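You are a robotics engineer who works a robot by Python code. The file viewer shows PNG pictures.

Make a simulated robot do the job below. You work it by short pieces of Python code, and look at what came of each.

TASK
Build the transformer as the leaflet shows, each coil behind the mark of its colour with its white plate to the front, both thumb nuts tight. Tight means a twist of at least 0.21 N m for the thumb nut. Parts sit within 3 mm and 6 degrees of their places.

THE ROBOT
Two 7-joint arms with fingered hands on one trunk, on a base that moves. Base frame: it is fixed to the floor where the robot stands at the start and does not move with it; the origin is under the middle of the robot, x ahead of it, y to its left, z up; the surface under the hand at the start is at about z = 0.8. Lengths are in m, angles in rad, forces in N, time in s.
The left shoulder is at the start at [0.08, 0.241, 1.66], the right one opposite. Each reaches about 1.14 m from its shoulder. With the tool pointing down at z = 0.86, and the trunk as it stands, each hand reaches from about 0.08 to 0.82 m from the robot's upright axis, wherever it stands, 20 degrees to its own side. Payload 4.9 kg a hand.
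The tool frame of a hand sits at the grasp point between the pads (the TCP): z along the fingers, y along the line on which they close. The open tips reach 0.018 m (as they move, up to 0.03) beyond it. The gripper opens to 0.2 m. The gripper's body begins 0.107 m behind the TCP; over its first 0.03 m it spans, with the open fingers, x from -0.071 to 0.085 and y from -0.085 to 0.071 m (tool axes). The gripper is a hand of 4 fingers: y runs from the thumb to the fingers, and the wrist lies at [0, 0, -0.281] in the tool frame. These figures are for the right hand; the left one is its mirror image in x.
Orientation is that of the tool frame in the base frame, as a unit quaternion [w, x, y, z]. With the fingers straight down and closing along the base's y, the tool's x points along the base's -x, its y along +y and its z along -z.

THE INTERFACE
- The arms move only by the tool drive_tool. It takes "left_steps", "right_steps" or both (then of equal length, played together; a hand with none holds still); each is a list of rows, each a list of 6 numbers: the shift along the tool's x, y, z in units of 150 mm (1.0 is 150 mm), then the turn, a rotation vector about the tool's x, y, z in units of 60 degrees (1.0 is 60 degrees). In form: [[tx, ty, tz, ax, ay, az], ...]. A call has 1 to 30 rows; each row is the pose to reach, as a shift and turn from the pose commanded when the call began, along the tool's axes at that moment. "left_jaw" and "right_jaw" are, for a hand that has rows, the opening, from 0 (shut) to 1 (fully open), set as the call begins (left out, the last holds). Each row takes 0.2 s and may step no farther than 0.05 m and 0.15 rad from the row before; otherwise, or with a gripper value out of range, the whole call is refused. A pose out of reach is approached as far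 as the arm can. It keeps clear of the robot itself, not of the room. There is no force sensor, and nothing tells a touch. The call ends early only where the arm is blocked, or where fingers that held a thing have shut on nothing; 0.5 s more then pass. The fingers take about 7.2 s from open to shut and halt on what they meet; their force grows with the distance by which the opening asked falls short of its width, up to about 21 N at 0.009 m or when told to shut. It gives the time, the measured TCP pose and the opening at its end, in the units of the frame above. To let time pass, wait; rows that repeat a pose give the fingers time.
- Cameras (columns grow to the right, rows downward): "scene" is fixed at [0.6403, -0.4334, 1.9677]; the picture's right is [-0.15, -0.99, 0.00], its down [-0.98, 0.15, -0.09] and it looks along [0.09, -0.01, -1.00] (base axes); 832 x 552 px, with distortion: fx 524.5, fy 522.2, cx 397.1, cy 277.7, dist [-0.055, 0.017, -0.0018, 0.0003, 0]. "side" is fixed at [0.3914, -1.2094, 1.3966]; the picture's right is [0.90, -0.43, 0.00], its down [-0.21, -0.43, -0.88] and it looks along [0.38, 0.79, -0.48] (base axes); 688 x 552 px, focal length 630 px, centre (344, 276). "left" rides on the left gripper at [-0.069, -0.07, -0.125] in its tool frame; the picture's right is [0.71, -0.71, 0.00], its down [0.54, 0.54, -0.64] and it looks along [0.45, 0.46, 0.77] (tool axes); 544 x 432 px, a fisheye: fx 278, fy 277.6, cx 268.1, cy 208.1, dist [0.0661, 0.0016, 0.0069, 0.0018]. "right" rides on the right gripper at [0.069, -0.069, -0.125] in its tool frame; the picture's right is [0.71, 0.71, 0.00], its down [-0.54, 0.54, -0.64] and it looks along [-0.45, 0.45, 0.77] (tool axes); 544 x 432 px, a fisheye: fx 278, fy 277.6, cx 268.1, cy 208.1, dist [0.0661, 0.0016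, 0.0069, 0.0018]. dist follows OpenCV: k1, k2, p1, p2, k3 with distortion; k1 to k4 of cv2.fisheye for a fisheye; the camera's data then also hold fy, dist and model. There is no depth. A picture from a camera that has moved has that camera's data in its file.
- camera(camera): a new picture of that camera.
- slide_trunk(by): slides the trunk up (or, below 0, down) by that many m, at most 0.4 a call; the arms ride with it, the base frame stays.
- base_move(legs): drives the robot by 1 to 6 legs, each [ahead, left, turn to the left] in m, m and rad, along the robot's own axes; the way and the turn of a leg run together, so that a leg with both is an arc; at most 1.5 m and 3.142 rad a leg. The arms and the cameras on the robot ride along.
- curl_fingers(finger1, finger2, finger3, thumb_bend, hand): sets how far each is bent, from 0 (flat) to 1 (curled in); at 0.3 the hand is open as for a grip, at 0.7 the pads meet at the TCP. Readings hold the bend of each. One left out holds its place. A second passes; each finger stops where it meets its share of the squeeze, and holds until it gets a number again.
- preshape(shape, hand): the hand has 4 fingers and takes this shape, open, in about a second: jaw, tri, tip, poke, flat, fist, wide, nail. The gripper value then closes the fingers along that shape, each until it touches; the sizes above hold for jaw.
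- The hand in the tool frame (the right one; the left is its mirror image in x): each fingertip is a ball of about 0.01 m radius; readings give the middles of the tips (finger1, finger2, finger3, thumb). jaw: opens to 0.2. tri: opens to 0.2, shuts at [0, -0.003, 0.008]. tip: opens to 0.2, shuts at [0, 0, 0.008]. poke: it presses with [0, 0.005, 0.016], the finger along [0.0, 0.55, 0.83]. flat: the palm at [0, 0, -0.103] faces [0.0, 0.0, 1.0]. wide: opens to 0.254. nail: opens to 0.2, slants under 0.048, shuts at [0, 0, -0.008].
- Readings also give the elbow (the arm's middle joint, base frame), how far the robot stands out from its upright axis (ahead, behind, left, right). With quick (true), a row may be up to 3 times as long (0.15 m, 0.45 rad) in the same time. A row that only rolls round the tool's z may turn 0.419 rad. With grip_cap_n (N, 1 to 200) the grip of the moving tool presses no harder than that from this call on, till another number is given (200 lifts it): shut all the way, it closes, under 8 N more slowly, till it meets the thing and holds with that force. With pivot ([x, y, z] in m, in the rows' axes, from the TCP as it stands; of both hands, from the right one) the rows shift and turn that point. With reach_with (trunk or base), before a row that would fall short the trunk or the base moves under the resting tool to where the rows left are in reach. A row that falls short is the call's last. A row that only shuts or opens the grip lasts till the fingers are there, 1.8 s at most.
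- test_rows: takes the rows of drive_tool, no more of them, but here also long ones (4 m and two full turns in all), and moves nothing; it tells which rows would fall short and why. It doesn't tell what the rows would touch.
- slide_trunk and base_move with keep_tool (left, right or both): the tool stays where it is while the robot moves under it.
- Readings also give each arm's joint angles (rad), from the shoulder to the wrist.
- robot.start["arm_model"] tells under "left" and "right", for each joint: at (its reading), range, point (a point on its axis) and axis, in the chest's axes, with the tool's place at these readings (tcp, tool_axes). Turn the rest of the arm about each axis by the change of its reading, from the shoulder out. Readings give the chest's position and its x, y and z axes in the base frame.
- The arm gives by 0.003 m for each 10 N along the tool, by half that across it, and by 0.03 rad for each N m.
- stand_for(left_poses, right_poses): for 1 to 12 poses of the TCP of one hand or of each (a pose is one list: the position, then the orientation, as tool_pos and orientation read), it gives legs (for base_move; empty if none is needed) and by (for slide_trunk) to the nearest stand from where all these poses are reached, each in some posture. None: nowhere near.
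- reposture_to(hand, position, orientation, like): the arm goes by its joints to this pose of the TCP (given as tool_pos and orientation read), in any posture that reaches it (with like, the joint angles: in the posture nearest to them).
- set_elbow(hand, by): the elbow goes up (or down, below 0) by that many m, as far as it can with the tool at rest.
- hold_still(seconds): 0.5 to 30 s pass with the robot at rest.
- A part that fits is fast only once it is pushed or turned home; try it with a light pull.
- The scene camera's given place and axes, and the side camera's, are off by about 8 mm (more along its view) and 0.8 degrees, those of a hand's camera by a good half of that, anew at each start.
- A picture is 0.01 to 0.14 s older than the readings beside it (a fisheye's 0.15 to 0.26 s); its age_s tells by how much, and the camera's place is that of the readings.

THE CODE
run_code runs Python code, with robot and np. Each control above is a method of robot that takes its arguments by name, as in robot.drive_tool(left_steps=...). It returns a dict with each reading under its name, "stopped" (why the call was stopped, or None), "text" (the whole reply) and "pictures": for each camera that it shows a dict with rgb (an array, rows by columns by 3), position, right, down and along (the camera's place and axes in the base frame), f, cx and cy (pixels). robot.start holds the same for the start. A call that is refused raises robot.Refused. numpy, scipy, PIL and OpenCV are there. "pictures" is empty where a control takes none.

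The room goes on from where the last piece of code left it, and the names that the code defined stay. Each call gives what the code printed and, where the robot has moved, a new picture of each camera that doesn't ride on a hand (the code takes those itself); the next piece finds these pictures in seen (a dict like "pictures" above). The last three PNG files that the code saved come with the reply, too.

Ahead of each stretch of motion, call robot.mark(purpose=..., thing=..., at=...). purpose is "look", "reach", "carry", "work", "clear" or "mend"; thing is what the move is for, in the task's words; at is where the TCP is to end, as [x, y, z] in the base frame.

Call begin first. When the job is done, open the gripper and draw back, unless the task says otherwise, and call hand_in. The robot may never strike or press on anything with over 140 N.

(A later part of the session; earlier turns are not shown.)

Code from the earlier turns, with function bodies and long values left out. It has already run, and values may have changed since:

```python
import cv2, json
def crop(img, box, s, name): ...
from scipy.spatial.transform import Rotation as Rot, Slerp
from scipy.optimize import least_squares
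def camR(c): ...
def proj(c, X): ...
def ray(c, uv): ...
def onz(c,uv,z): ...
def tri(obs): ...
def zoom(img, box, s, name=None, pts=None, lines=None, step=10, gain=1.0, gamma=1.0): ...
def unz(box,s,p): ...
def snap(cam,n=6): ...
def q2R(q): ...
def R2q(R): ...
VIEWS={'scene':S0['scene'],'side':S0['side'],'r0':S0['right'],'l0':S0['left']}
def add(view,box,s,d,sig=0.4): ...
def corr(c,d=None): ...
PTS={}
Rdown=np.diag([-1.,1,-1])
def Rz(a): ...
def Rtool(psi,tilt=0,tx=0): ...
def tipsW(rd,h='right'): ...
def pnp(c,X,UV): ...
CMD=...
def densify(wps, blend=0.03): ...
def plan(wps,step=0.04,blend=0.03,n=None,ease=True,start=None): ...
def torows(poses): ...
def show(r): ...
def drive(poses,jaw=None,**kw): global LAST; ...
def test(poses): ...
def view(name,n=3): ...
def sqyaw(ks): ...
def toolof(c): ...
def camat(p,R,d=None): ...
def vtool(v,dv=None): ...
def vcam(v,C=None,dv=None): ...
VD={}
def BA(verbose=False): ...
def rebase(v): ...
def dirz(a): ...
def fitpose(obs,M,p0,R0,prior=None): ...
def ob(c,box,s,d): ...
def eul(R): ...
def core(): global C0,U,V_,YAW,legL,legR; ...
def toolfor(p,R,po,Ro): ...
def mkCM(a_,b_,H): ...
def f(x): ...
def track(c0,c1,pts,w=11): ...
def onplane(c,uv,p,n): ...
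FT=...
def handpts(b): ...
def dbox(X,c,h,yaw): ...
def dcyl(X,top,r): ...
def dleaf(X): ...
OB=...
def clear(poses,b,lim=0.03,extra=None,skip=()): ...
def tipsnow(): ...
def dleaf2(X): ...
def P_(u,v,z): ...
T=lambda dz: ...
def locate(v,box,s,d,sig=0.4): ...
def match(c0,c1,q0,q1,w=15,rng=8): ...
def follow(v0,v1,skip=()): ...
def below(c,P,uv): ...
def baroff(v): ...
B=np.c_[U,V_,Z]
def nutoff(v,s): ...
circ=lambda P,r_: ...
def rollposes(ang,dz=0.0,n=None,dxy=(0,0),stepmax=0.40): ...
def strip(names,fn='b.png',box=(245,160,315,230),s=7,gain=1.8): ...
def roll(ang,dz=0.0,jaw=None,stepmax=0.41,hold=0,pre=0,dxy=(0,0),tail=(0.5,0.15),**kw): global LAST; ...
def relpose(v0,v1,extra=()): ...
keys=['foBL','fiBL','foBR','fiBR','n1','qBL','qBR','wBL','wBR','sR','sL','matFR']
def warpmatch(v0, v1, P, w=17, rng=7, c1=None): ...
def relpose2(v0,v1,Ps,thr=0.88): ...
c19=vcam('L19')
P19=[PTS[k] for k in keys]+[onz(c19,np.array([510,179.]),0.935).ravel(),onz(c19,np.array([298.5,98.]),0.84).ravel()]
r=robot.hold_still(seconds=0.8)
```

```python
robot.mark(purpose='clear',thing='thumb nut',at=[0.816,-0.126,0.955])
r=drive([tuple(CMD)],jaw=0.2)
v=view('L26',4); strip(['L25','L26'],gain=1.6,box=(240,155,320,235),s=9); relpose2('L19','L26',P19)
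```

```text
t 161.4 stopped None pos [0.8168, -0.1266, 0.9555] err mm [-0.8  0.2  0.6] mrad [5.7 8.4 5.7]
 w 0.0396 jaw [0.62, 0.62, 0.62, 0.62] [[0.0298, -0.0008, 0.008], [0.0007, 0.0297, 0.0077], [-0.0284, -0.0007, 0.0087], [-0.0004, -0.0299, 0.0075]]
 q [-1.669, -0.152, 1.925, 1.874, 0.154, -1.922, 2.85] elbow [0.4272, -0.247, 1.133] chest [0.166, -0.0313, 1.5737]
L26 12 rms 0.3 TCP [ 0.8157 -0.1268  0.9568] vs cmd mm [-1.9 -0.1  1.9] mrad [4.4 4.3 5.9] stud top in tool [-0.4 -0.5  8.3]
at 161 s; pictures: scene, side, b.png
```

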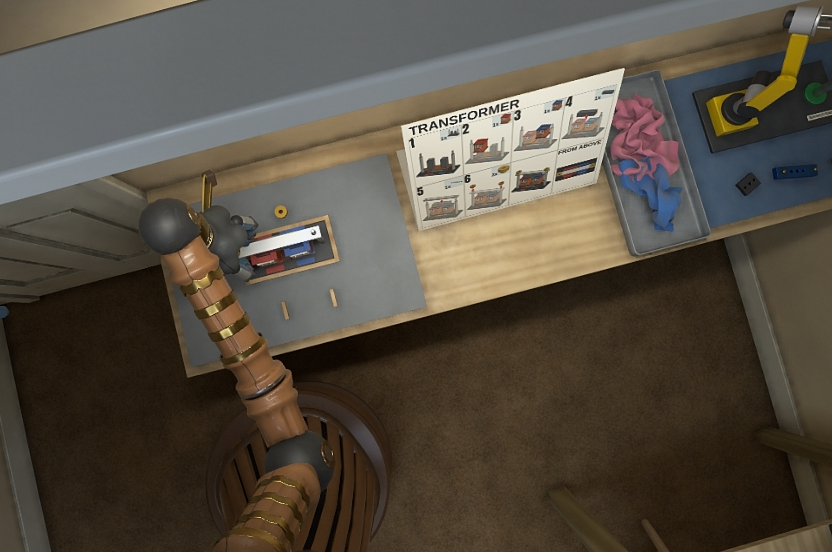

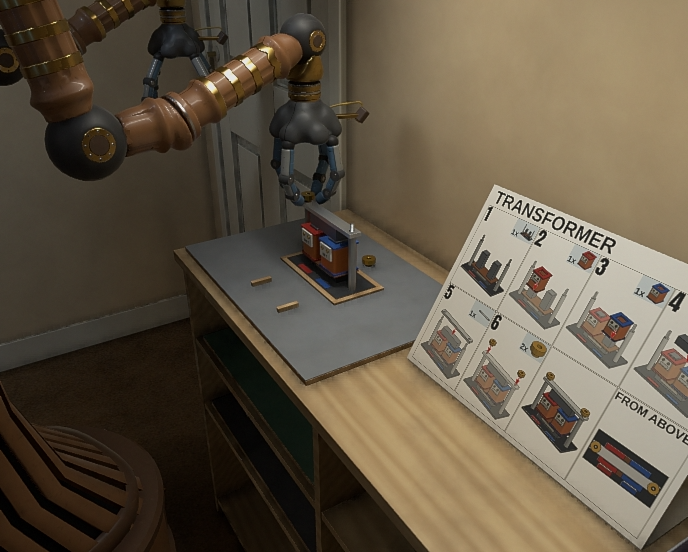

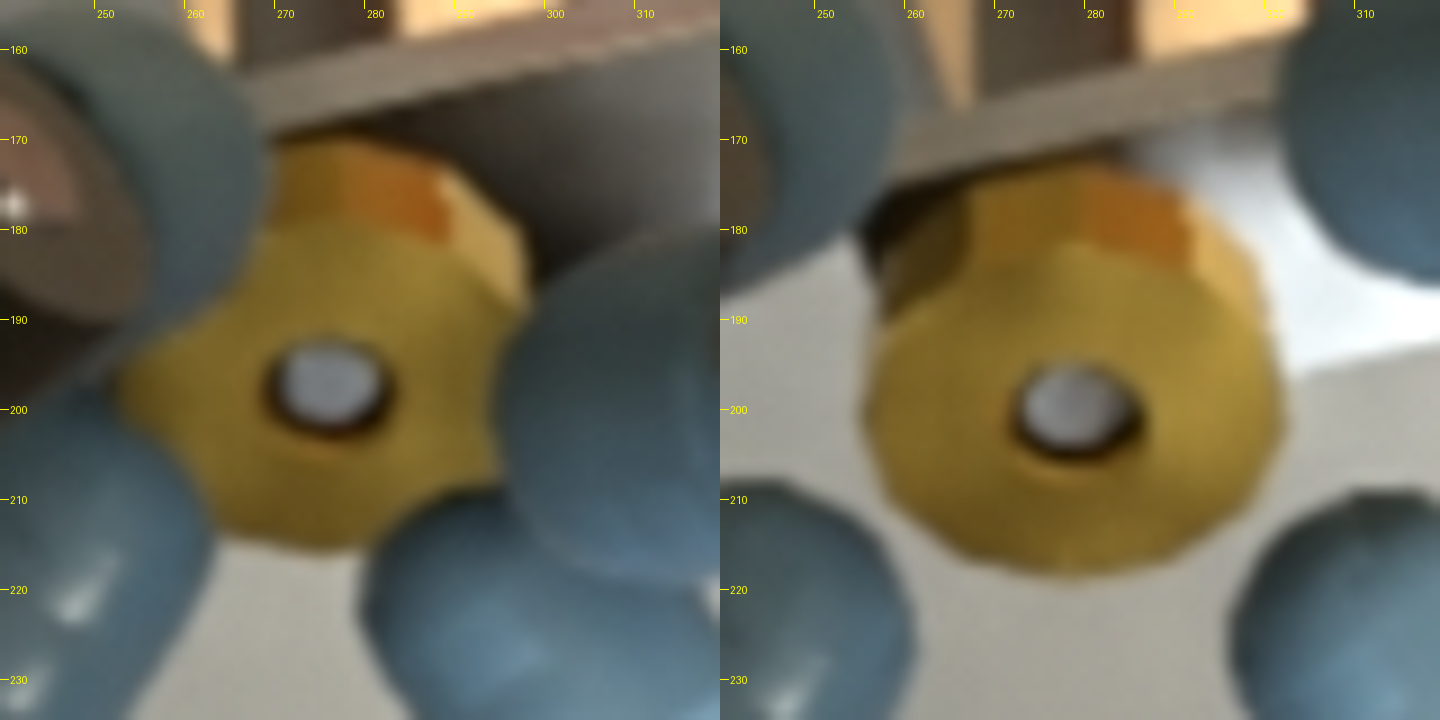

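```python
robot.mark(purpose='work',thing='thumb nut',at=[0.816,-0.126,0.9538])
r=roll(np.radians(-60),dz=-0.0025)
v=view('L27',4); strip(['L26','L27'],gain=1.6,box=(240,155,320,235),s=9); relpose2('L19','L27',P19,thr=0.8)
zoom(v['rgb'],(0,0,544,432),2,'c.png',step=50,pts=proj(vcam('L27'),np.array(P19)))
sd=snap('side',8); zoom(sd['rgb'],(280,175,335,225),14,'a.png',gain=1.8)
```

```text
t 162.6 stopped None pos [0.8156, -0.1263, 0.9539] err mm [-2.   0.5  1.5] mrad [-0.2  4.7  9.6]
 w 0.0396 jaw [0.62, 0.63, 0.62, 0.62] [[0.0298, -0.0008, 0.008], [-0.0005, 0.0289, 0.0067], [-0.029, 0.0004, 0.0076], [-0.0004, -0.0299, 0.0075]]
 q [-1.52, -0.3, 1.653, 1.871, 0.309, -1.88, 1.965] elbow [0.4475, -0.3054, 1.1495] chest [0.1657, -0.0313, 1.5738]
 turn left [1.222, -5.585]
L27 6 rms 1.16 TCP [ 0.8114 -0.1213  0.9501] vs cmd mm [-6.2  5.5 -2.3] mrad [-57.8 -34.4  38.8] stud top in tool [3.7 5.3 2.1]
at 163 s; pictures: scene, side, b.png, c.png, a.png
```

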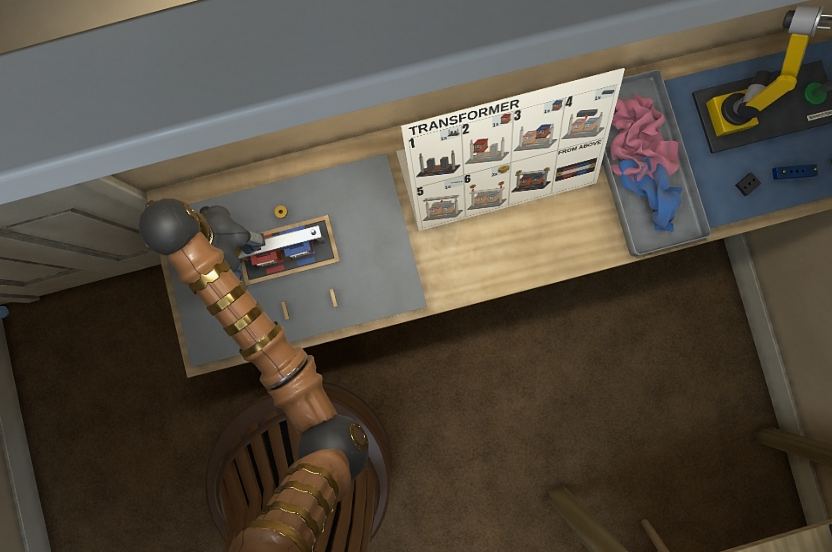

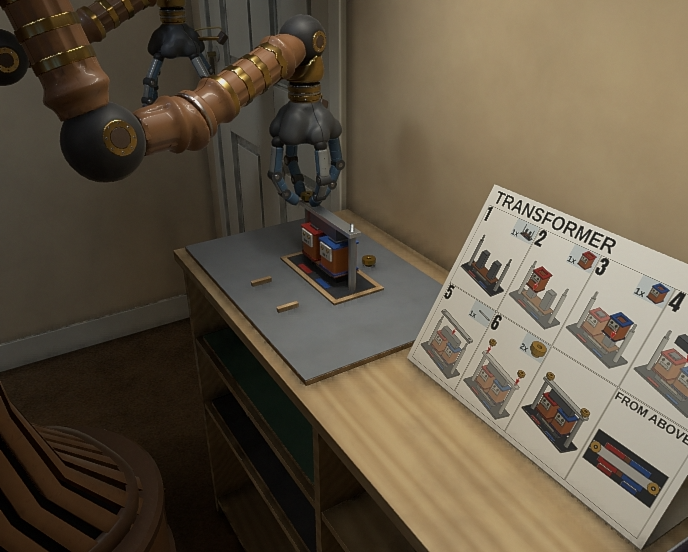

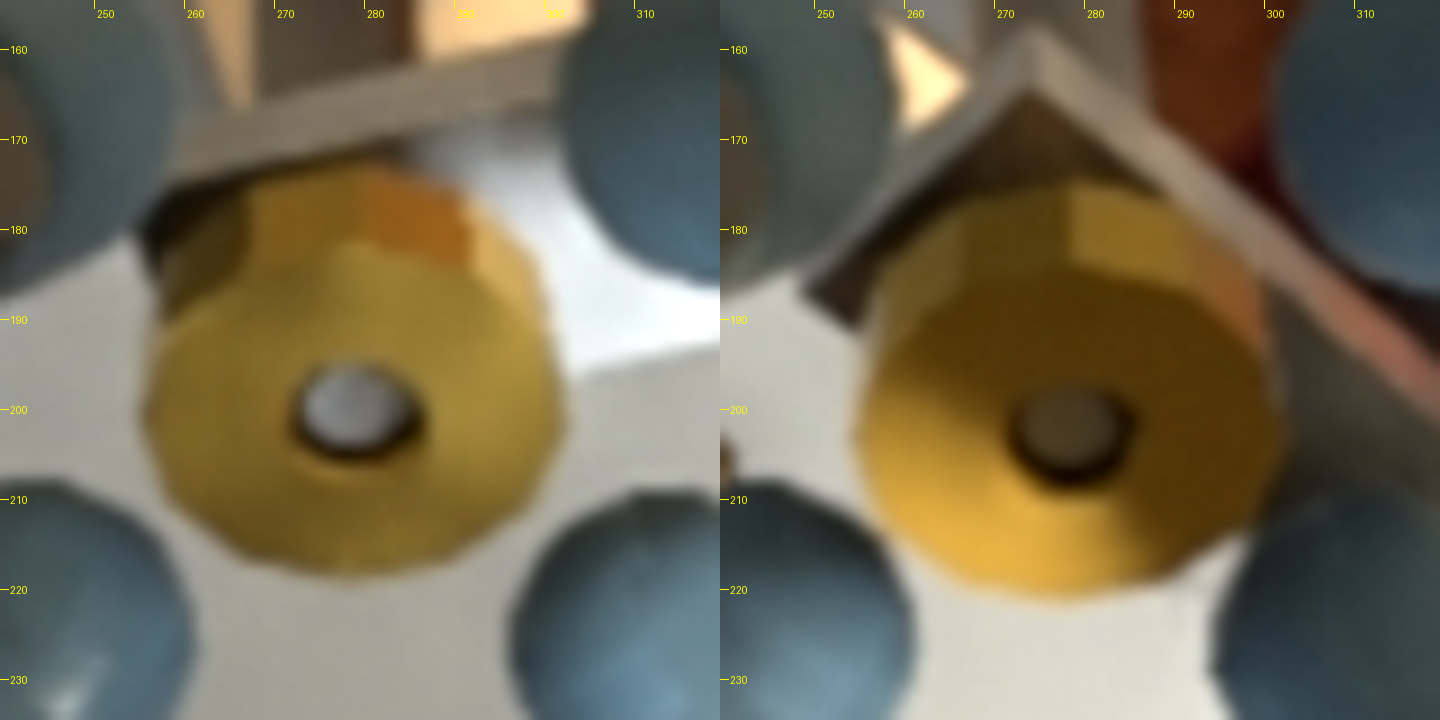

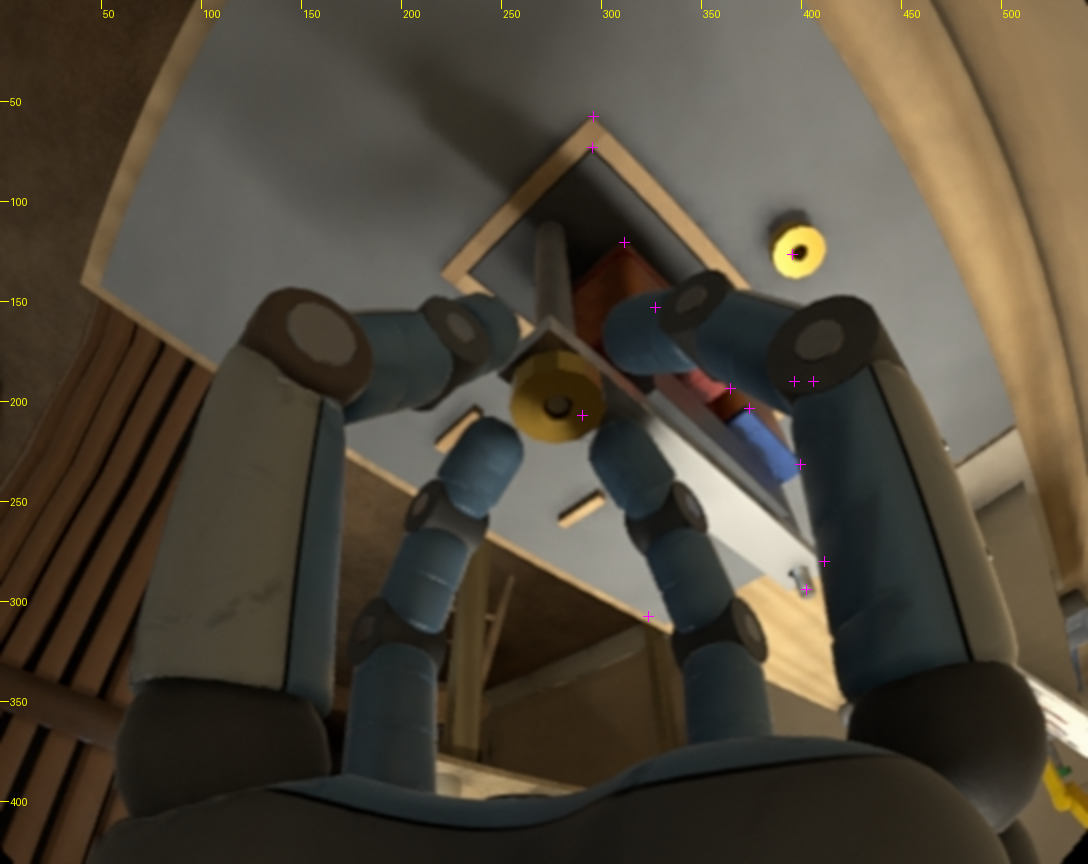

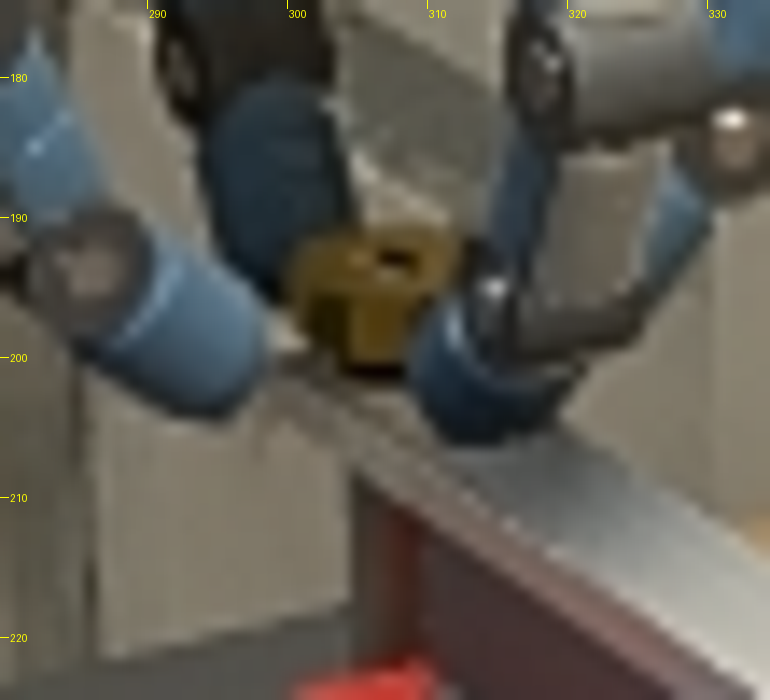

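```python
VD['L27']=np.zeros(6)
locate('L27',(0,0),2,{'foBL':(593,119),'fiBL':(594,150),'foFL':(441,274),'fiFL':(468,272),'n1':(799,253),'sR':(807,591),'sL':(557,404),'tabFL':(81,284)},sig=0.5)
p,R=vtool('L27'); print(p,(R.T@(PTS['sL']-p)*1000).round(1),(Rot.from_matrix(R@CMD[1].T).as_rotvec()*1000).round(1))
robot.mark(purpose='work',thing='thumb nut',at=[0.816,-0.126,0.9538])
r=roll(np.radians(20),jaw=0.0,pre=1,stepmax=0.15)
v=view('L28',4); strip(['L27','L28'],gain=1.8,box=(240,155,320,235),s=9)
zoom(v['rgb'],(0,0,544,432),2,'c.png',step=50)
```

```text
L27 dv [ 0.3  2.5  1.7 -2.2  3.4 -5.7] res [[-0.3, -0.3], [-0.8, -0.8], [0.4, 0.4], [0.2, 0.6], [-0.2, 0.2], [-0.3, 1.0], [0.7, -0.4], [-0.0, -0.3]]
[ 0.8168499  -0.12571717  0.95601938] [-1.   0.4  7.6] [-0.6  5.6  6.3]
t 165.2 stopped None pos [0.8163, -0.1261, 0.9528] err mm [-1.3  0.7  0.4] mrad [ 5.5  2.6 14.1]
 w 0.0242 jaw [0.66, 0.67, 0.66, 0.65] [[0.0205, -0.0041, 0.0074], [0.0038, 0.0179, 0.007], [-0.019, 0.0041, 0.0076], [0.0002, -0.0209, 0.008]]
 q [-1.552, -0.225, 1.745, 1.871, 0.232, -1.897, 2.231] elbow [0.4313, -0.2788, 1.1408] chest [0.1652, -0.0328, 1.575]
 turn left [0.873, -5.934]
at 165 s; pictures: scene, side, b.png, c.png
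```

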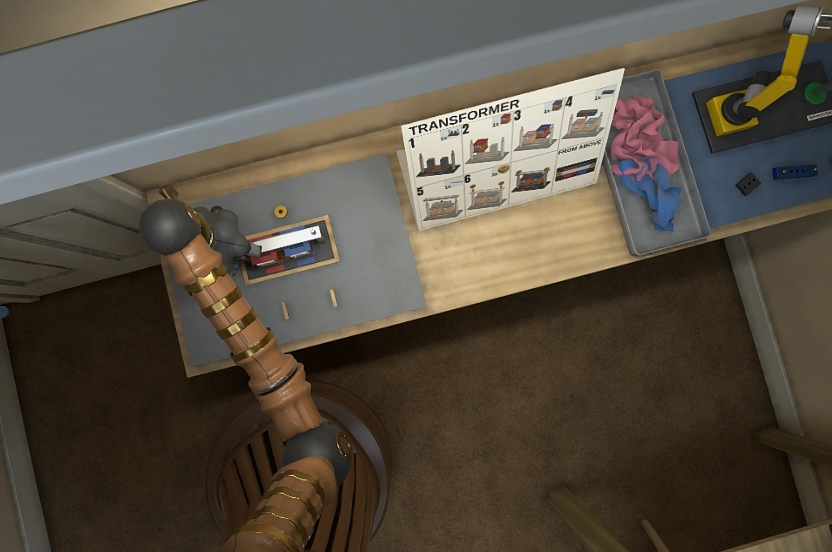

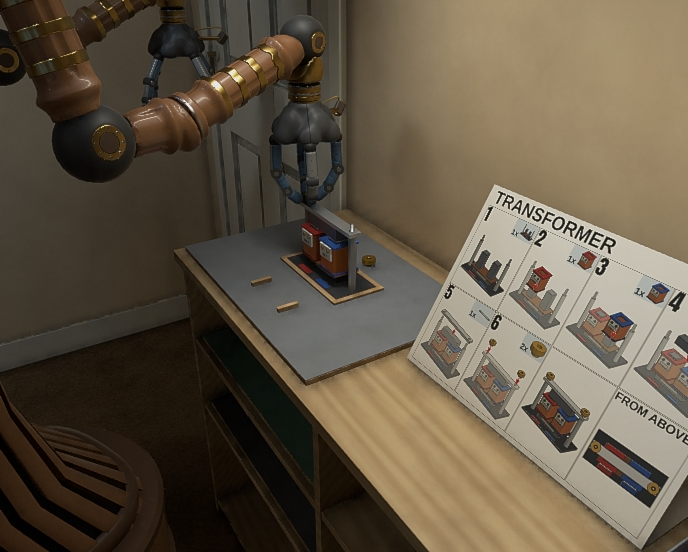

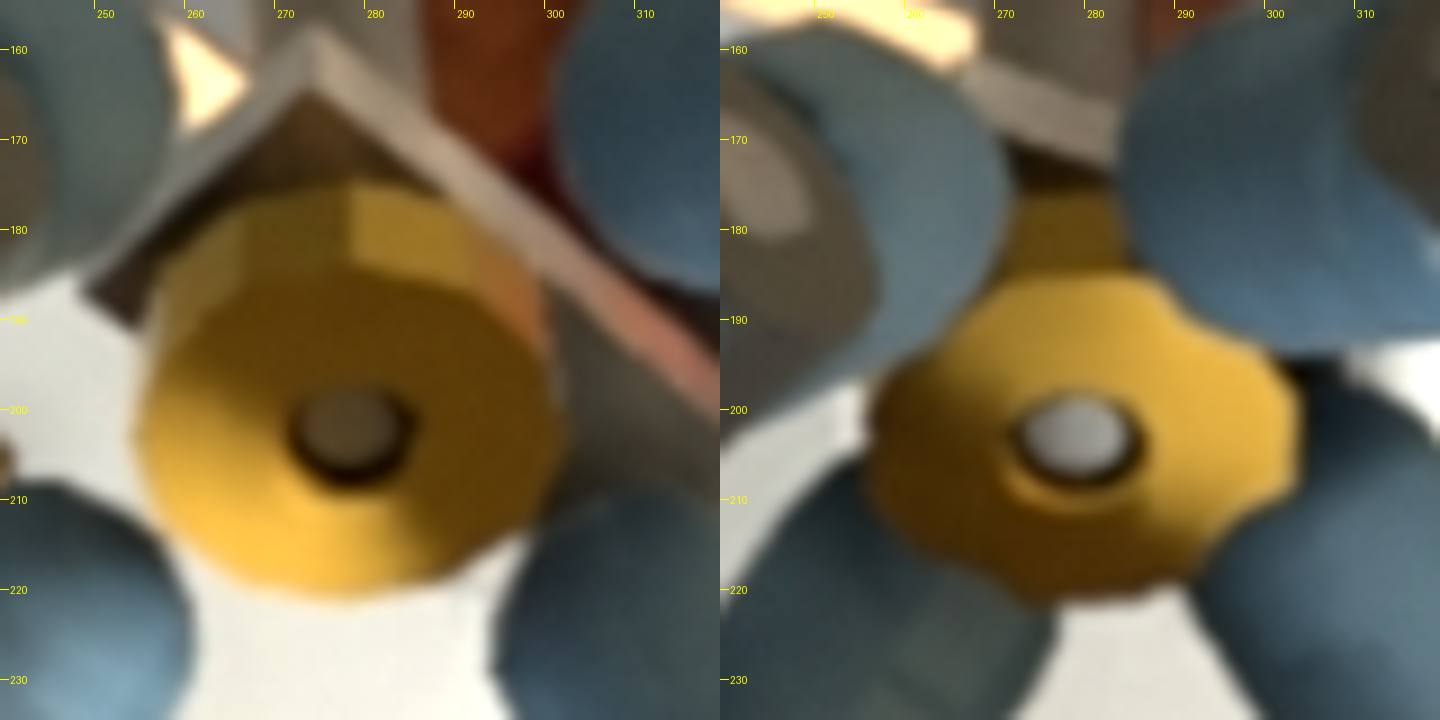

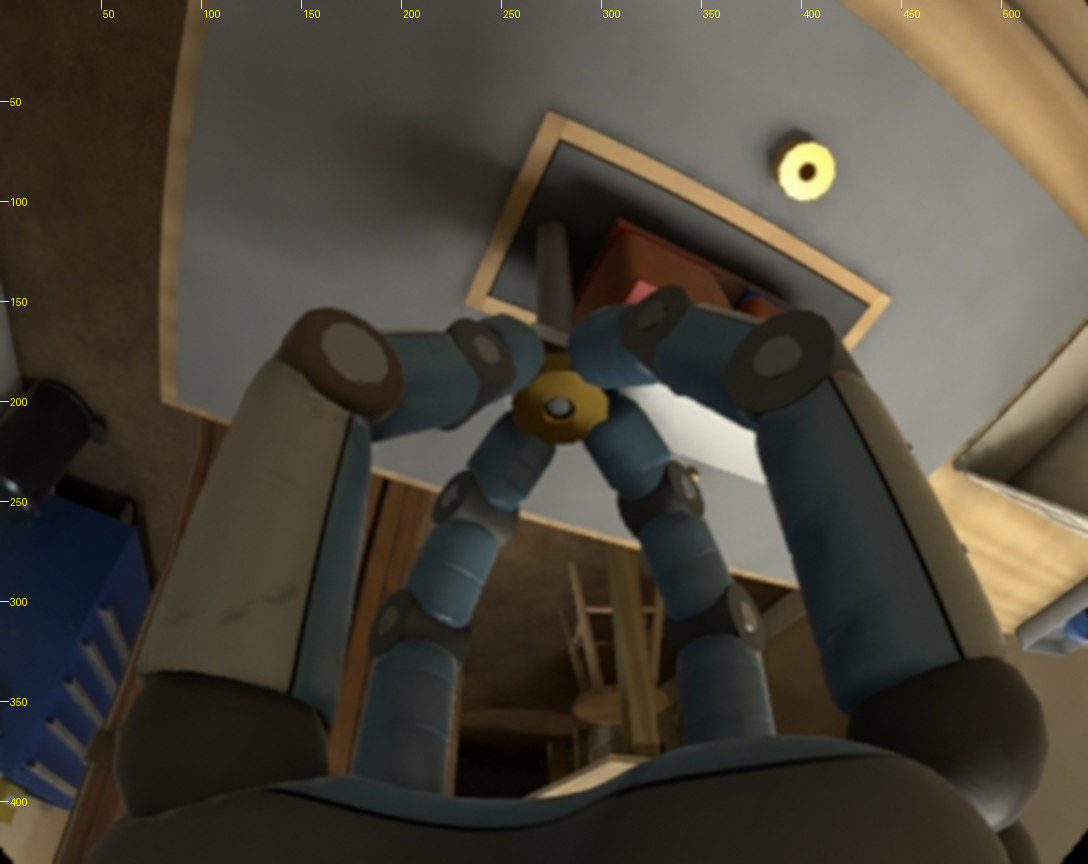

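```python
def rep(v,s='sL'):
    p,R=vtool(v); pc,Rc=VIEWS[v]['cmd']; print(v,'TCP',p.round(4),'vs cmd',((p-pc)*1000).round(1),(Rot.from_matrix(R@Rc.T).as_rotvec()*1000).round(1),'stud in tool',(R.T@(PTS[s]-p)*1000).round(1))
locate('L28',(0,0),2,{'foBL':(549,110),'fiBL':(561,141),'foFL':(465,303),'fiFL':(489,295),'n1':(807,171),'foBR':(891,298),'fiBR':(866,303),'sL':(559,406),'tabFL':(162,402)},sig=0.3); rep('L28')
robot.mark(purpose='work',thing='thumb nut',at=[0.816,-0.126,0.9538])
r=roll(np.radians(21),stepmax=0.15)
v=view('L29',4); strip(['L28','L29'],gain=1.8,box=(240,155,320,235),s=9); relpose2('L19','L29',P19)
zoom(v['rgb'],(0,0,544,432),2,'c.png',step=50)
```

```text
L28 dv [-0.7  1.1  1.6 -5.5 10.   1.3] res [[-0.2, 0.4], [-0.5, -0.9], [-0.0, 0.3], [-0.2, -0.2], [-0.4, 0.7], [-0.4, -0.3], [1.3, 0.5], [0.4, -0.3], [0.1, -0.0]]
L28 TCP [ 0.8169 -0.1257  0.9551] vs cmd [-0.7  1.1  2.7] [-1.4 11.3 15.4] stud in tool [-0.8  0.8  6.7]
t 166.5 stopped None pos [0.8127, -0.1267, 0.9547] err mm [-4.9  0.1  2.3] mrad [2.5 7.4 8.9]
 w 0.0236 jaw [0.71, 0.72, 0.68, 0.65] [[0.0129, 0.0144, 0.0019], [-0.0109, 0.0104, 0.0012], [-0.0164, -0.0044, 0.006], [-0.0001, -0.023, 0.0079]]
 q [-1.606, -0.178, 1.836, 1.871, 0.182, -1.915, 2.55] elbow [0.4325, -0.2563, 1.1359] chest [0.1633, -0.0328, 1.5754]
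 turn left [0.524, -6.283]
L29 13 rms 0.33 TCP [ 0.8117 -0.126   0.9544] vs cmd mm [-5.9  0.8  2. ] mrad [ 3.   1.1 11.2] stud top in tool [ 3.5 -2.2  5.9]
at 166 s; pictures: scene, side, b.png, c.png
```

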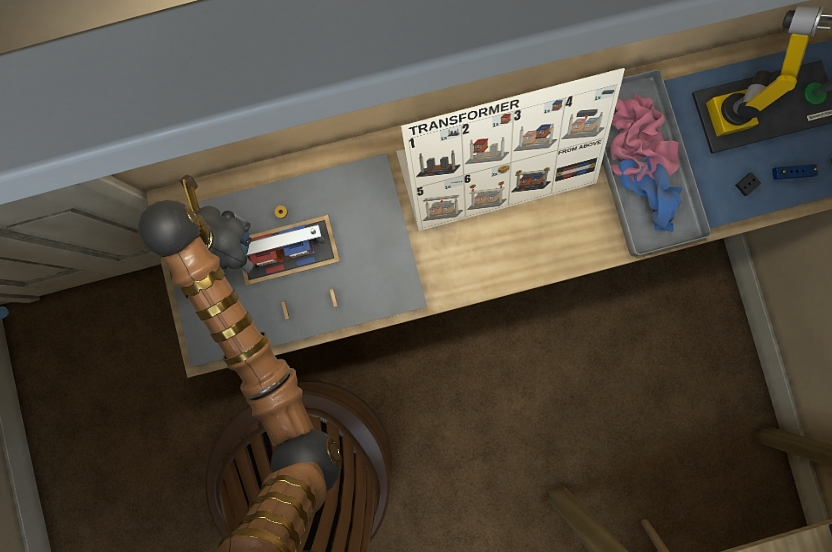

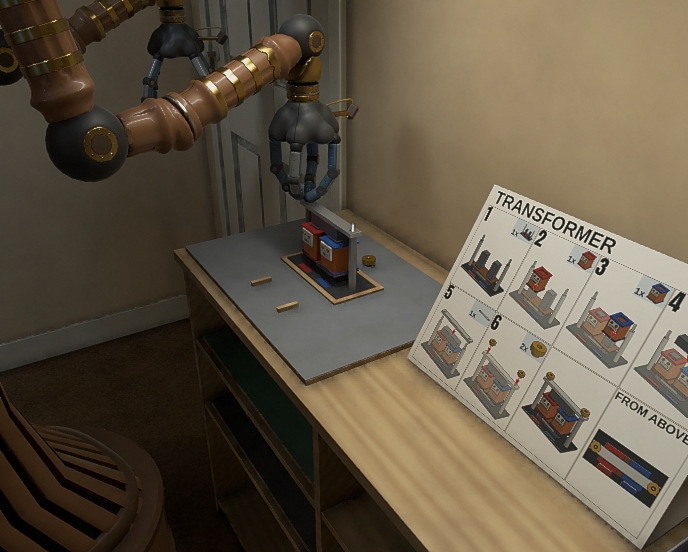

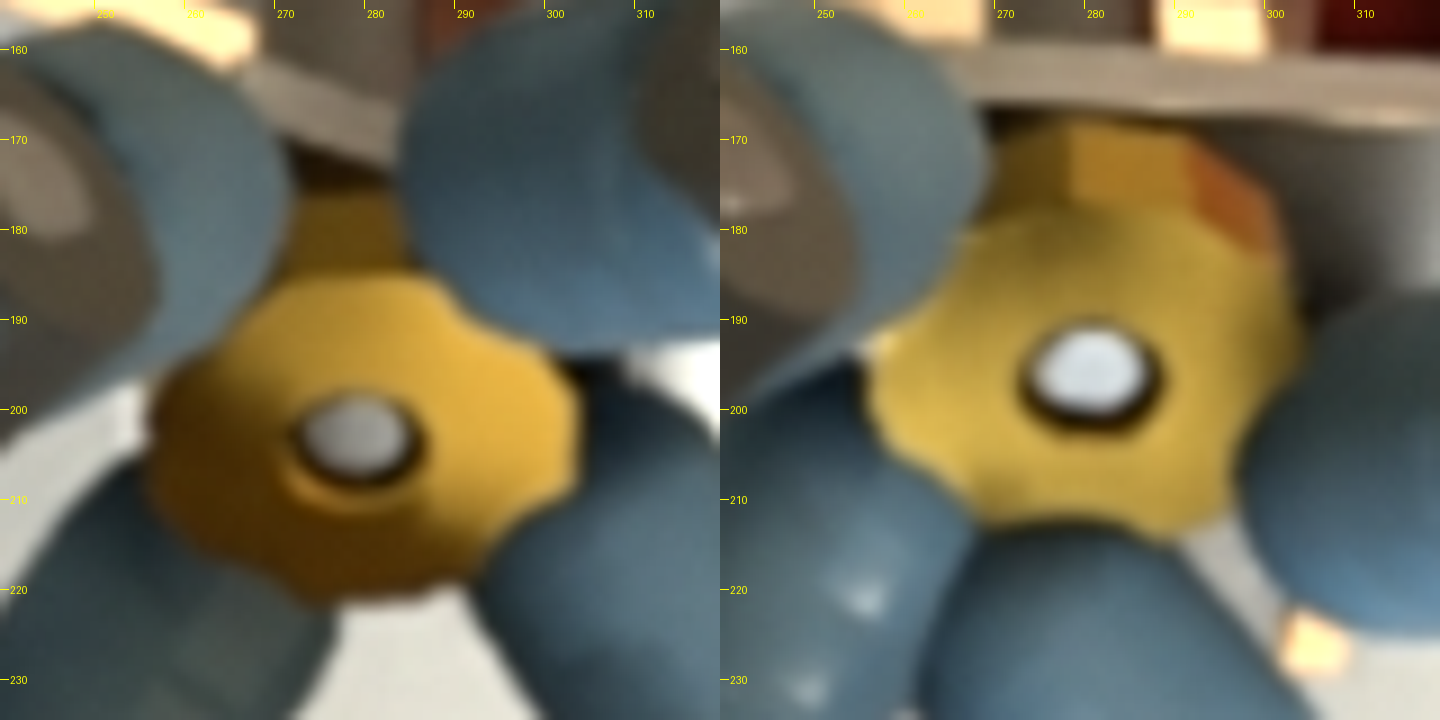

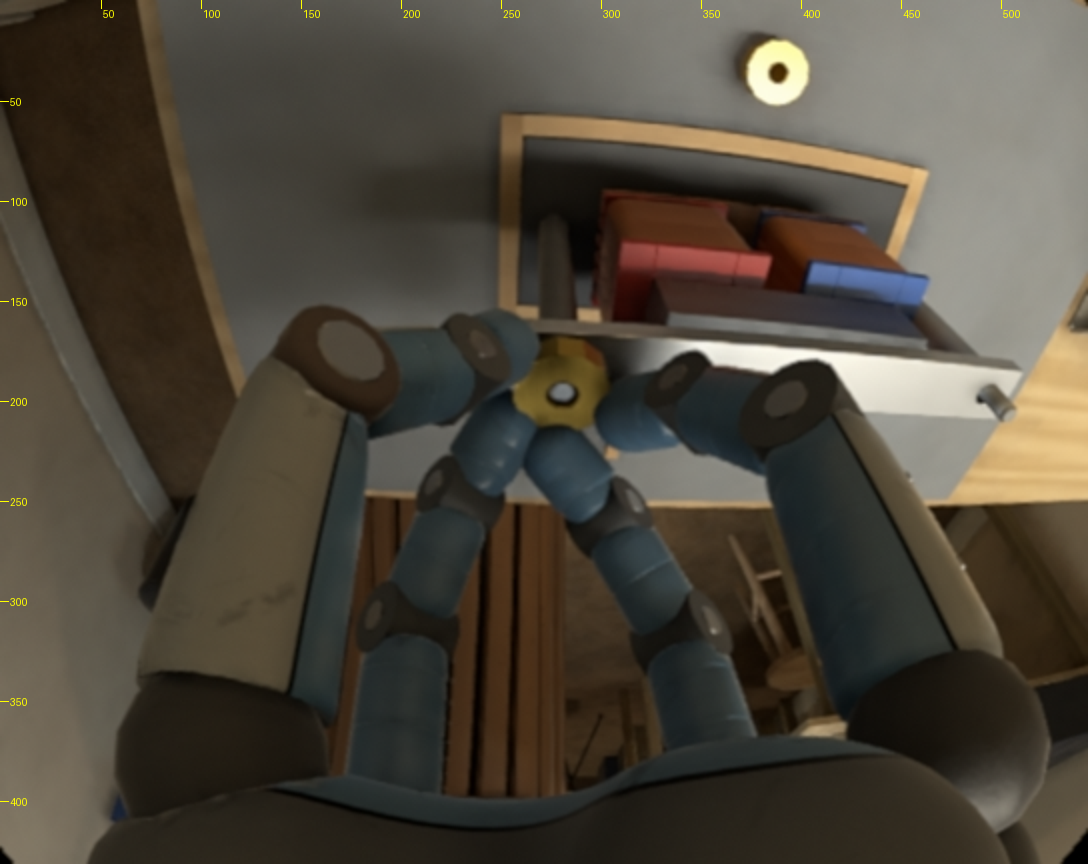

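```python
robot.mark(purpose='clear',thing='thumb nut',at=[0.816,-0.126,0.9538])
r=drive([tuple(CMD)],jaw=0.2)
v=view('L30',4); strip(['L29','L30'],gain=1.6,box=(240,155,320,235),s=9); relpose2('L19','L30',P19); relpose2('L19','L28',P19)
print(robot.start['arm_model']['right'])
```

```text
t 168.0 stopped None pos [0.8169, -0.1259, 0.955] err mm [-0.7  0.9  2.6] mrad [-0.6  4.2  7. ]
 w 0.0398 jaw [0.62, 0.62, 0.62, 0.62] [[0.0299, 0.0013, 0.0078], [-0.0002, 0.0299, 0.0072], [-0.03, -0.0008, 0.0081], [0.0, -0.0298, 0.0084]]
 q [-1.609, -0.182, 1.838, 1.871, 0.182, -1.911, 2.555] elbow [0.432, -0.2561, 1.1344] chest [0.1652, -0.0329, 1.5747]
L30 13 rms 0.23 TCP [ 0.8162 -0.1271  0.9542] vs cmd mm [-1.4 -0.3  1.8] mrad [-1.2  4.   6.4] stud top in tool [-0.8 -0.5  5.7]
L28 8 rms 0.21 TCP [ 0.8149 -0.1264  0.9528] vs cmd mm [-2.7  0.3  0.4] mrad [ 1.4  0.2 14.9] stud top in tool [ 0.8 -0.4  4.4]
{'at': [0.37717, 0.39724, 0.03351, 1.47637, -0.01239, -1.87029, -1.98304], 'range': [[-1.8675, 1.8675], [-1.15192, 2.16421], [-2.56563, 2.56563], [0.03491, 2.56563], [-2.86234, 2.86234], [-2.00713, 2.00713], [-3.00197, 3.00197]], 'point': [[0.0724, -0.2388, 0.1111], [0.0729, -0.2389, 0.0008], [0.1216, -0.2582, -0.1227], [0.2704, -0.3184, -0.3947], [0.3974, -0.3734, -0.3942], [0.6426, -0.4806, -0.3094], [0.6431, -0.4807, -0.3794]], 'axis': [[0.0043, -0.0012, -1.0], [-0.3683, -0.9297, -0.0004], [0.3636, -0.1436, -0.9204], [-0.3968, -0.9178, -0.0136], [0.8733, -0.382, 0.3022], [-0.4003, -0.9164, -0.0017], [0.0075, -0.0014, -1.0]], 'slides': [False, False, False, False, False, False, False], 'tcp': [0.6447, -0.481, -0.5901], 'tool_axes': [[-1.0, -0.0004, -0.0075], [-0.0003, 1.0, -0.0014], [0.0075, -0.0014, -1.0]]}
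at 168 s; pictures: scene, side, b.png
```

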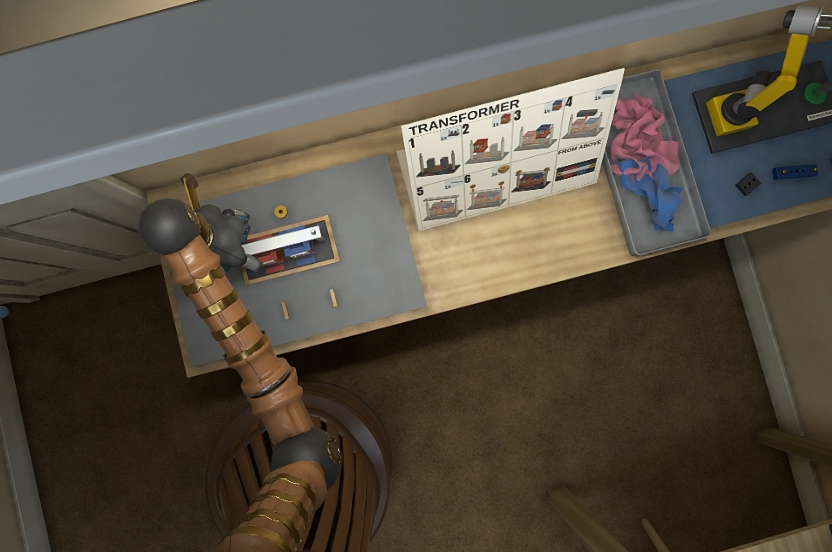

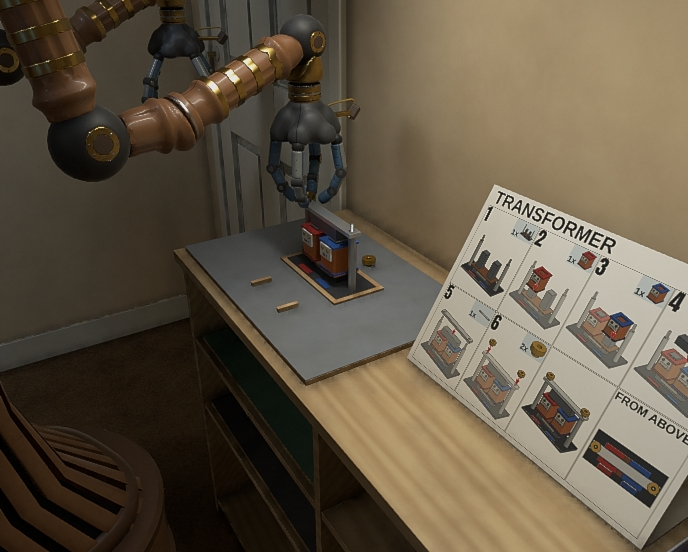

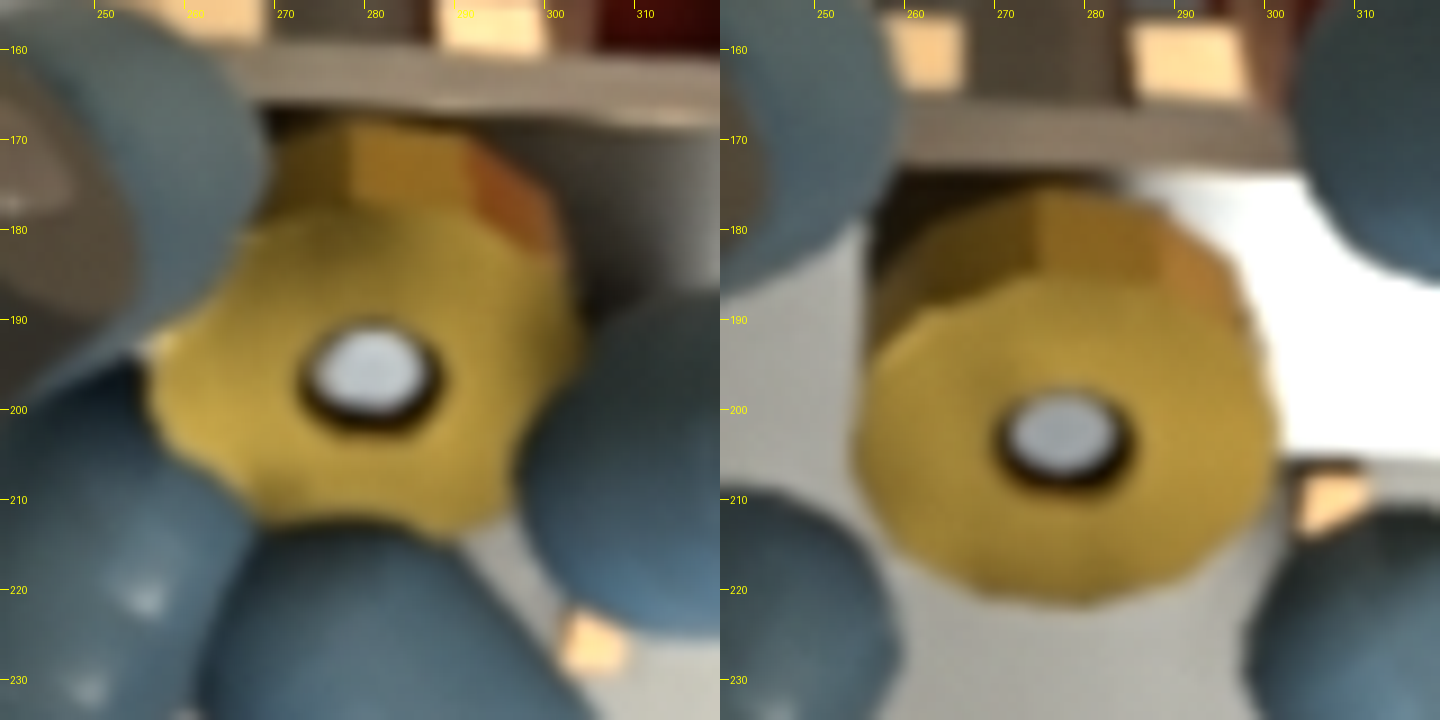

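```python
import warnings; warnings.filterwarnings('ignore')
rebase('L30')
OB.pop('n2',None)
def cyl(c,r,z0,z1):
    def f(X):
        dr=np.hypot(X[:,0]-c[0],X[:,1]-c[1])-r; dz=np.maximum(z0-X[:,2],X[:,2]-z1)
        return np.hypot(np.maximum(dr,0),np.maximum(dz,0))+np.minimum(np.maximum(dr,dz),0)
    return f
OB['nutL']=cyl(PTS['sL'],0.0142,0.934,0.9495)
uvz=lambda P:np.r_[((np.array(P)-C0)@B)[:2],P[2]]
for k in ['qBL','qBR','wBL','wBR','n1','sR','foBL']: print(k,uvz(PTS[k]).round(4))
# n1 from the recent, well located views
for k,uv in [('L19',unz((220,10),4,(653,101))),('L28',unz((0,0),2,(807,171))),('L27',unz((0,0),2,(799,253)))]:
    print(k,uvz(onz(vcam(k),np.array(uv),PTS['n1'][2]).ravel()).round(4))
def lean(psi,t): return Rot.from_rotvec(np.radians(t)*V_).as_matrix()@Rtool(psi)   # top toward the wall
print((-lean(YAW+45,4)[:,2])@B)
for t in (0,3,4,5):
  for off in (0,0.003,0.005):
    G=(np.r_[PTS['n1'][:2],0.8322]+off*U,lean(YAW+45,t))
    print(t,off,end=' '); clear([(G[0]+[0,0,0.13]+0.012*U,G[1]),(G[0]+[0,0,0.065]+0.008*U,G[1]),(G[0]+[0,0,0.03]+0.004*U,G[1]),(G[0]+[0,0,0.015],G[1]),G],[.625]*4,lim=0.012)
```

```text
rebase [-1.4 -0.3  1.8] [-1.2  4.   6.4]
qBL [0.027  0.0628 0.898 ]
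qBR [0.0265 0.0086 0.8979]
wBL [ 0.0265 -0.0075  0.898 ]
wBR [ 0.0269 -0.0619  0.898 ]
n1 [ 0.0853 -0.0089  0.8271]
sR [-0.0001 -0.0816  0.9486]
foBL [0.0539 0.1078 0.816 ]
L19 [ 0.0853 -0.0087  0.8271]
L28 [ 0.0854 -0.0084  0.8271]
L27 [ 0.0857 -0.0088  0.8271]
[0.06975647 0.         0.99756405]
0 0 {'mat': (3.5, 'f1', 4), 'red': (-7.1, 'f2', 3), 'legR': (11.0, 'f1', 3), 'frame': (3.2, 'f2', 4), 'blue': (-7.1, 'f1', 3), 'yoke': (10.4, 'f2', 3), 'n1': (3.2, 'f1', 4)}
0 0.003 {'mat': (3.5, 'f1', 4), 'red': (-4.1, 'f2', 3), 'frame': (5.7, 'f2', 4), 'blue': (-4.1, 'f1', 3), 'n1': (1.2, 'f1', 4)}
0 0.005 {'mat': (3.5, 'f1', 4), 'red': (-2.1, 'f2', 3), 'frame': (7.4, 'f2', 4), 'blue': (-2.1, 'f1', 3), 'n1': (-0.0, 'f1', 4)}
3 0 {'mat': (2.4, 'f3', 4), 'red': (-4.5, 'f2', 3), 'frame': (3.5, 'f1', 4), 'blue': (-4.5, 'f1', 3), 'n1': (2.9, 'f3', 3.75)}
3 0.003 {'mat': (2.4, 'f3', 4), 'red': (-1.5, 'f2', 3), 'frame': (5.9, 'f1', 4), 'blue': (-1.5, 'f1', 3), 'n1': (1.5, 'f2', 4)}
3 0.005 {'mat': (2.4, 'f3', 4), 'red': (0.5, 'f2', 3), 'frame': (7.6, 'f1', 4), 'blue': (0.5, 'f1', 3), 'n1': (0.2, 'f2', 4)}
4 0 {'mat': (2.1, 'f3', 4), 'red': (-3.6, 'f2', 3), 'frame': (3.7, 'f2', 4), 'blue': (-3.6, 'f1', 3), 'n1': (2.8, 'f3', 3.75)}
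4 0.003 {'mat': (2.1, 'f3', 4), 'red': (-0.6, 'f2', 3), 'frame': (6.0, 'f2', 4), 'blue': (-0.6, 'f1', 3), 'n1': (1.5, 'f1', 4)}
4 0.005 {'mat': (2.1, 'f3', 4), 'red': (1.4, 'f2', 3), 'frame': (7.7, 'f2', 4), 'blue': (1.4, 'f1', 3), 'n1': (0.3, 'f1', 4)}
5 0 {'mat': (1.7, 'f3', 4), 'red': (-2.7, 'f2', 3.25), 'frame': (3.8, 'f2', 4), 'blue': (-2.7, 'f1', 3.25), 'n1': (2.7, 'f3', 3.75)}
5 0.003 {'mat': (1.7, 'f3', 4), 'red': (0.3, 'f2', 3.25), 'frame': (6.1, 'f2', 4), 'blue': (0.3, 'f1', 3.25), 'n1': (1.6, 'f1', 4)}
5 0.005 {'mat': (1.7, 'f3', 4), 'red': (2.3, 'f2', 3.25), 'frame': (7.8, 'f2', 4), 'blue': (2.3, 'f1', 3.25), 'n1': (0.3, 'f1', 4)}
at 168 s; pictures: none, as the robot has not moved
```

```python
def torows(poses):
    p0,R0=CMD; rows=[]; prev=np.zeros(3)
    for p,R in poses:
        rv=Rot.from_matrix(R0.T@R).as_rotvec(); n=np.linalg.norm(rv)
        if n>1e-6:
            alt=rv*(1-2*np.pi/n)
            if np.linalg.norm(alt-prev)<np.linalg.norm(rv-prev): rv=alt
        prev=rv; rows.append(list(map(float,np.r_[R0.T@(p-p0)/0.15,rv/np.radians(60)])))
    return rows
N1=PTS['n1'].copy()
at1=lambda du,z:np.r_[N1[:2],z]+du*U
Rg=lean(YAW+45,4)
desc=[(at1(.014,.93),Rg),(at1(.012,.89),Rg),(at1(.009,.85),Rg),(at1(.0055,.840),Rg),(at1(.002,.8322),Rg)]
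for i in range(1,5): clear(desc[i-1:i+1],[.62]*4,lim=0.012)
psi0=np.degrees(np.arctan2(*( (CMD[1]@Rdown.T)[[1,0],0]))); print(psi0)
from scipy.interpolate import PchipInterpolator
p0=CMD[0].copy()
n=17
tk=np.array([0,2,3.5,8,11.5,14,17])
Pk=np.array([p0,p0+[0,0,0.019],p0+[0,0,0.022]+0.012*U,P_(0.078,0.04,0.976),at1(.018,.972)+0.004*V_,at1(.015,.935),at1(.012,.89)])
pp=PchipInterpolator(tk,Pk)
dpsi=(YAW+45+360)-psi0; print(dpsi)
w=np.r_[0,0.2,0.6,np.ones(8),0.7,0.3,0,0,0,0]; fr=np.cumsum(w)/w.sum()
Rres=CMD[1]@Rtool(psi0).T; rres=Rot.from_matrix(Rres).as_rotvec()
path=[(pp(i+1),Rot.from_rotvec(rres*(1-fr[i])).as_matrix()@lean(psi0+dpsi*fr[i],4*np.clip((i-9)/7,0,1))) for i in range(n)]
print('max turn a row',np.radians(dpsi)*w.max()/w.sum())
clear([tuple(CMD)]+path,[.62]*4,lim=0.03); clear(path[1:],[.62]*4,lim=0.03)
test(path+desc[2:])
```

```text
{}
{'red': (5.1, 'f2', 1), 'blue': (5.1, 'f1', 1), 'n1': (8.6, 'f1', 1)}
{'mat': (9.8, 'f3', 1), 'red': (1.4, 'f2', 1), 'blue': (1.4, 'f1', 1), 'n1': (2.9, 'f2', 1)}
{'mat': (2.0, 'f3', 1), 'red': (-2.1, 'f2', 1), 'frame': (4.6, 'f2', 1), 'blue': (-2.1, 'f1', 1), 'n1': (2.5, 'f2', 0.25)}
143.85877966373454
267.6579060430262
max turn a row 0.47668487035147283
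{'shelf': (15.9, 'wrist', 6.5), 'postL': (11.5, 'f3', 4), 'red': (24.1, 'f2', 17), 'blue': (24.1, 'f1', 17), 'yoke': (13.1, 'f2', 0), 'bar': (3.6, 'f2', 0), 'nutL': (4.5, 'f3', 0)}
{'shelf': (15.9, 'wrist', 4.5), 'postL': (11.5, 'f3', 2), 'red': (24.1, 'f2', 15), 'blue': (24.1, 'f1', 15), 'yoke': (27.4, 'f2', 15), 'bar': (20.7, 'f2', 0), 'nutL': (8.1, 'f3', 1.75)}
every row is in reach
right fingertips at the last pose, as now bent (base frame): [[0.892, -0.228, 0.825], [0.888, -0.187, 0.825], [0.93, -0.182, 0.822], [0.935, -0.224, 0.822]]
at 168 s; pictures: scene, side
```

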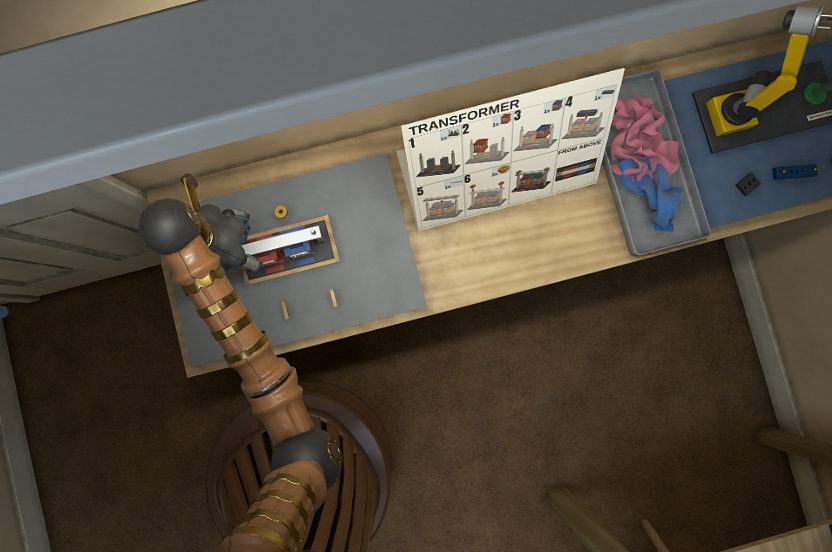

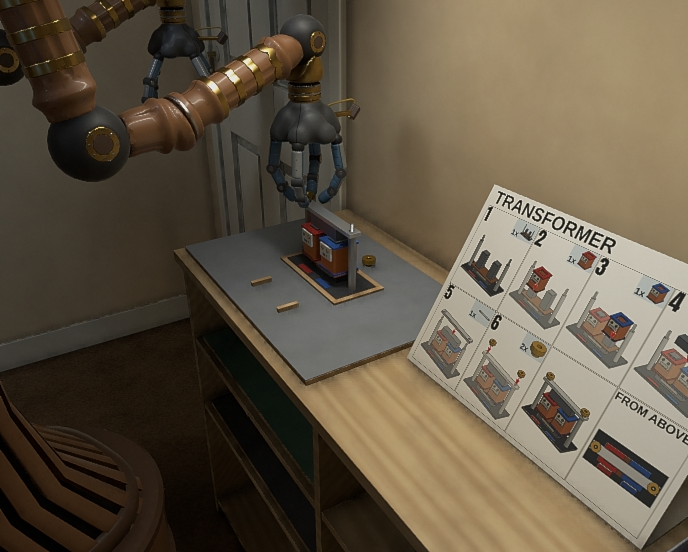

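```python
n=17
tk=np.array([0,2,3.5,7,10.5,14,17])
Pk=np.array([p0,p0+[0,0,0.018],p0+[0,0,0.020]+0.010*U,P_(0.060,0.060,0.968),P_(0.095,0.022,0.942),at1(.016,.916)+0.003*V_,at1(.013,.89)])
pp=PchipInterpolator(tk,Pk)
w=np.r_[0,0.2,0.6,np.ones(10),0.7,0.3,0.05,0]; fr=np.cumsum(w)/w.sum()
path=[(pp(i+1),Rot.from_rotvec(rres*(1-fr[i])).as_matrix()@lean(psi0+dpsi*fr[i],4*np.clip((i-9)/7,0,1))) for i in range(n)]
print('max turn a row',np.radians(dpsi)*w.max()/w.sum())
m=clear(path[1:],[.62]*4,lim=0.04)
test(path)
if m>0.006:
    robot.mark(purpose='reach',thing='thumb nut',at=[float(x) for x in at1(.003,.8322)])
    r=drive(path,quick=True)
    v=view('n1a',4); zoom(v['rgb'],(0,0,544,432),2,'c.png',step=50,pts=proj(vcam('n1a'),np.array([PTS[k] for k in ['foBL','fiBL','foBR','fiBR','n1','qBL','qBR','wBL','wBR','sR','sL','matFL']])))
```

```text
max turn a row 0.3942203991092349
{'wall': (31.3, 'f3', 10.25), 'shelf': (22.3, 'wrist', 4), 'postL': (8.3, 'f3', 2.5), 'postR': (39.4, 'f1', 15), 'red': (25.0, 'f2', 15), 'legR': (39.3, 'f1', 15), 'blue': (25.0, 'f1', 15), 'yoke': (27.0, 'f3', 3.75), 'bar': (18.7, 'f3', 3.5), 'nutL': (5.1, 'f3', 2.75)}
every row is in reach
right fingertips at the last pose, as now bent (base frame): [[0.903, -0.227, 0.883], [0.899, -0.186, 0.883], [0.941, -0.181, 0.88], [0.946, -0.223, 0.88]]
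at 168 s; pictures: scene, side
```

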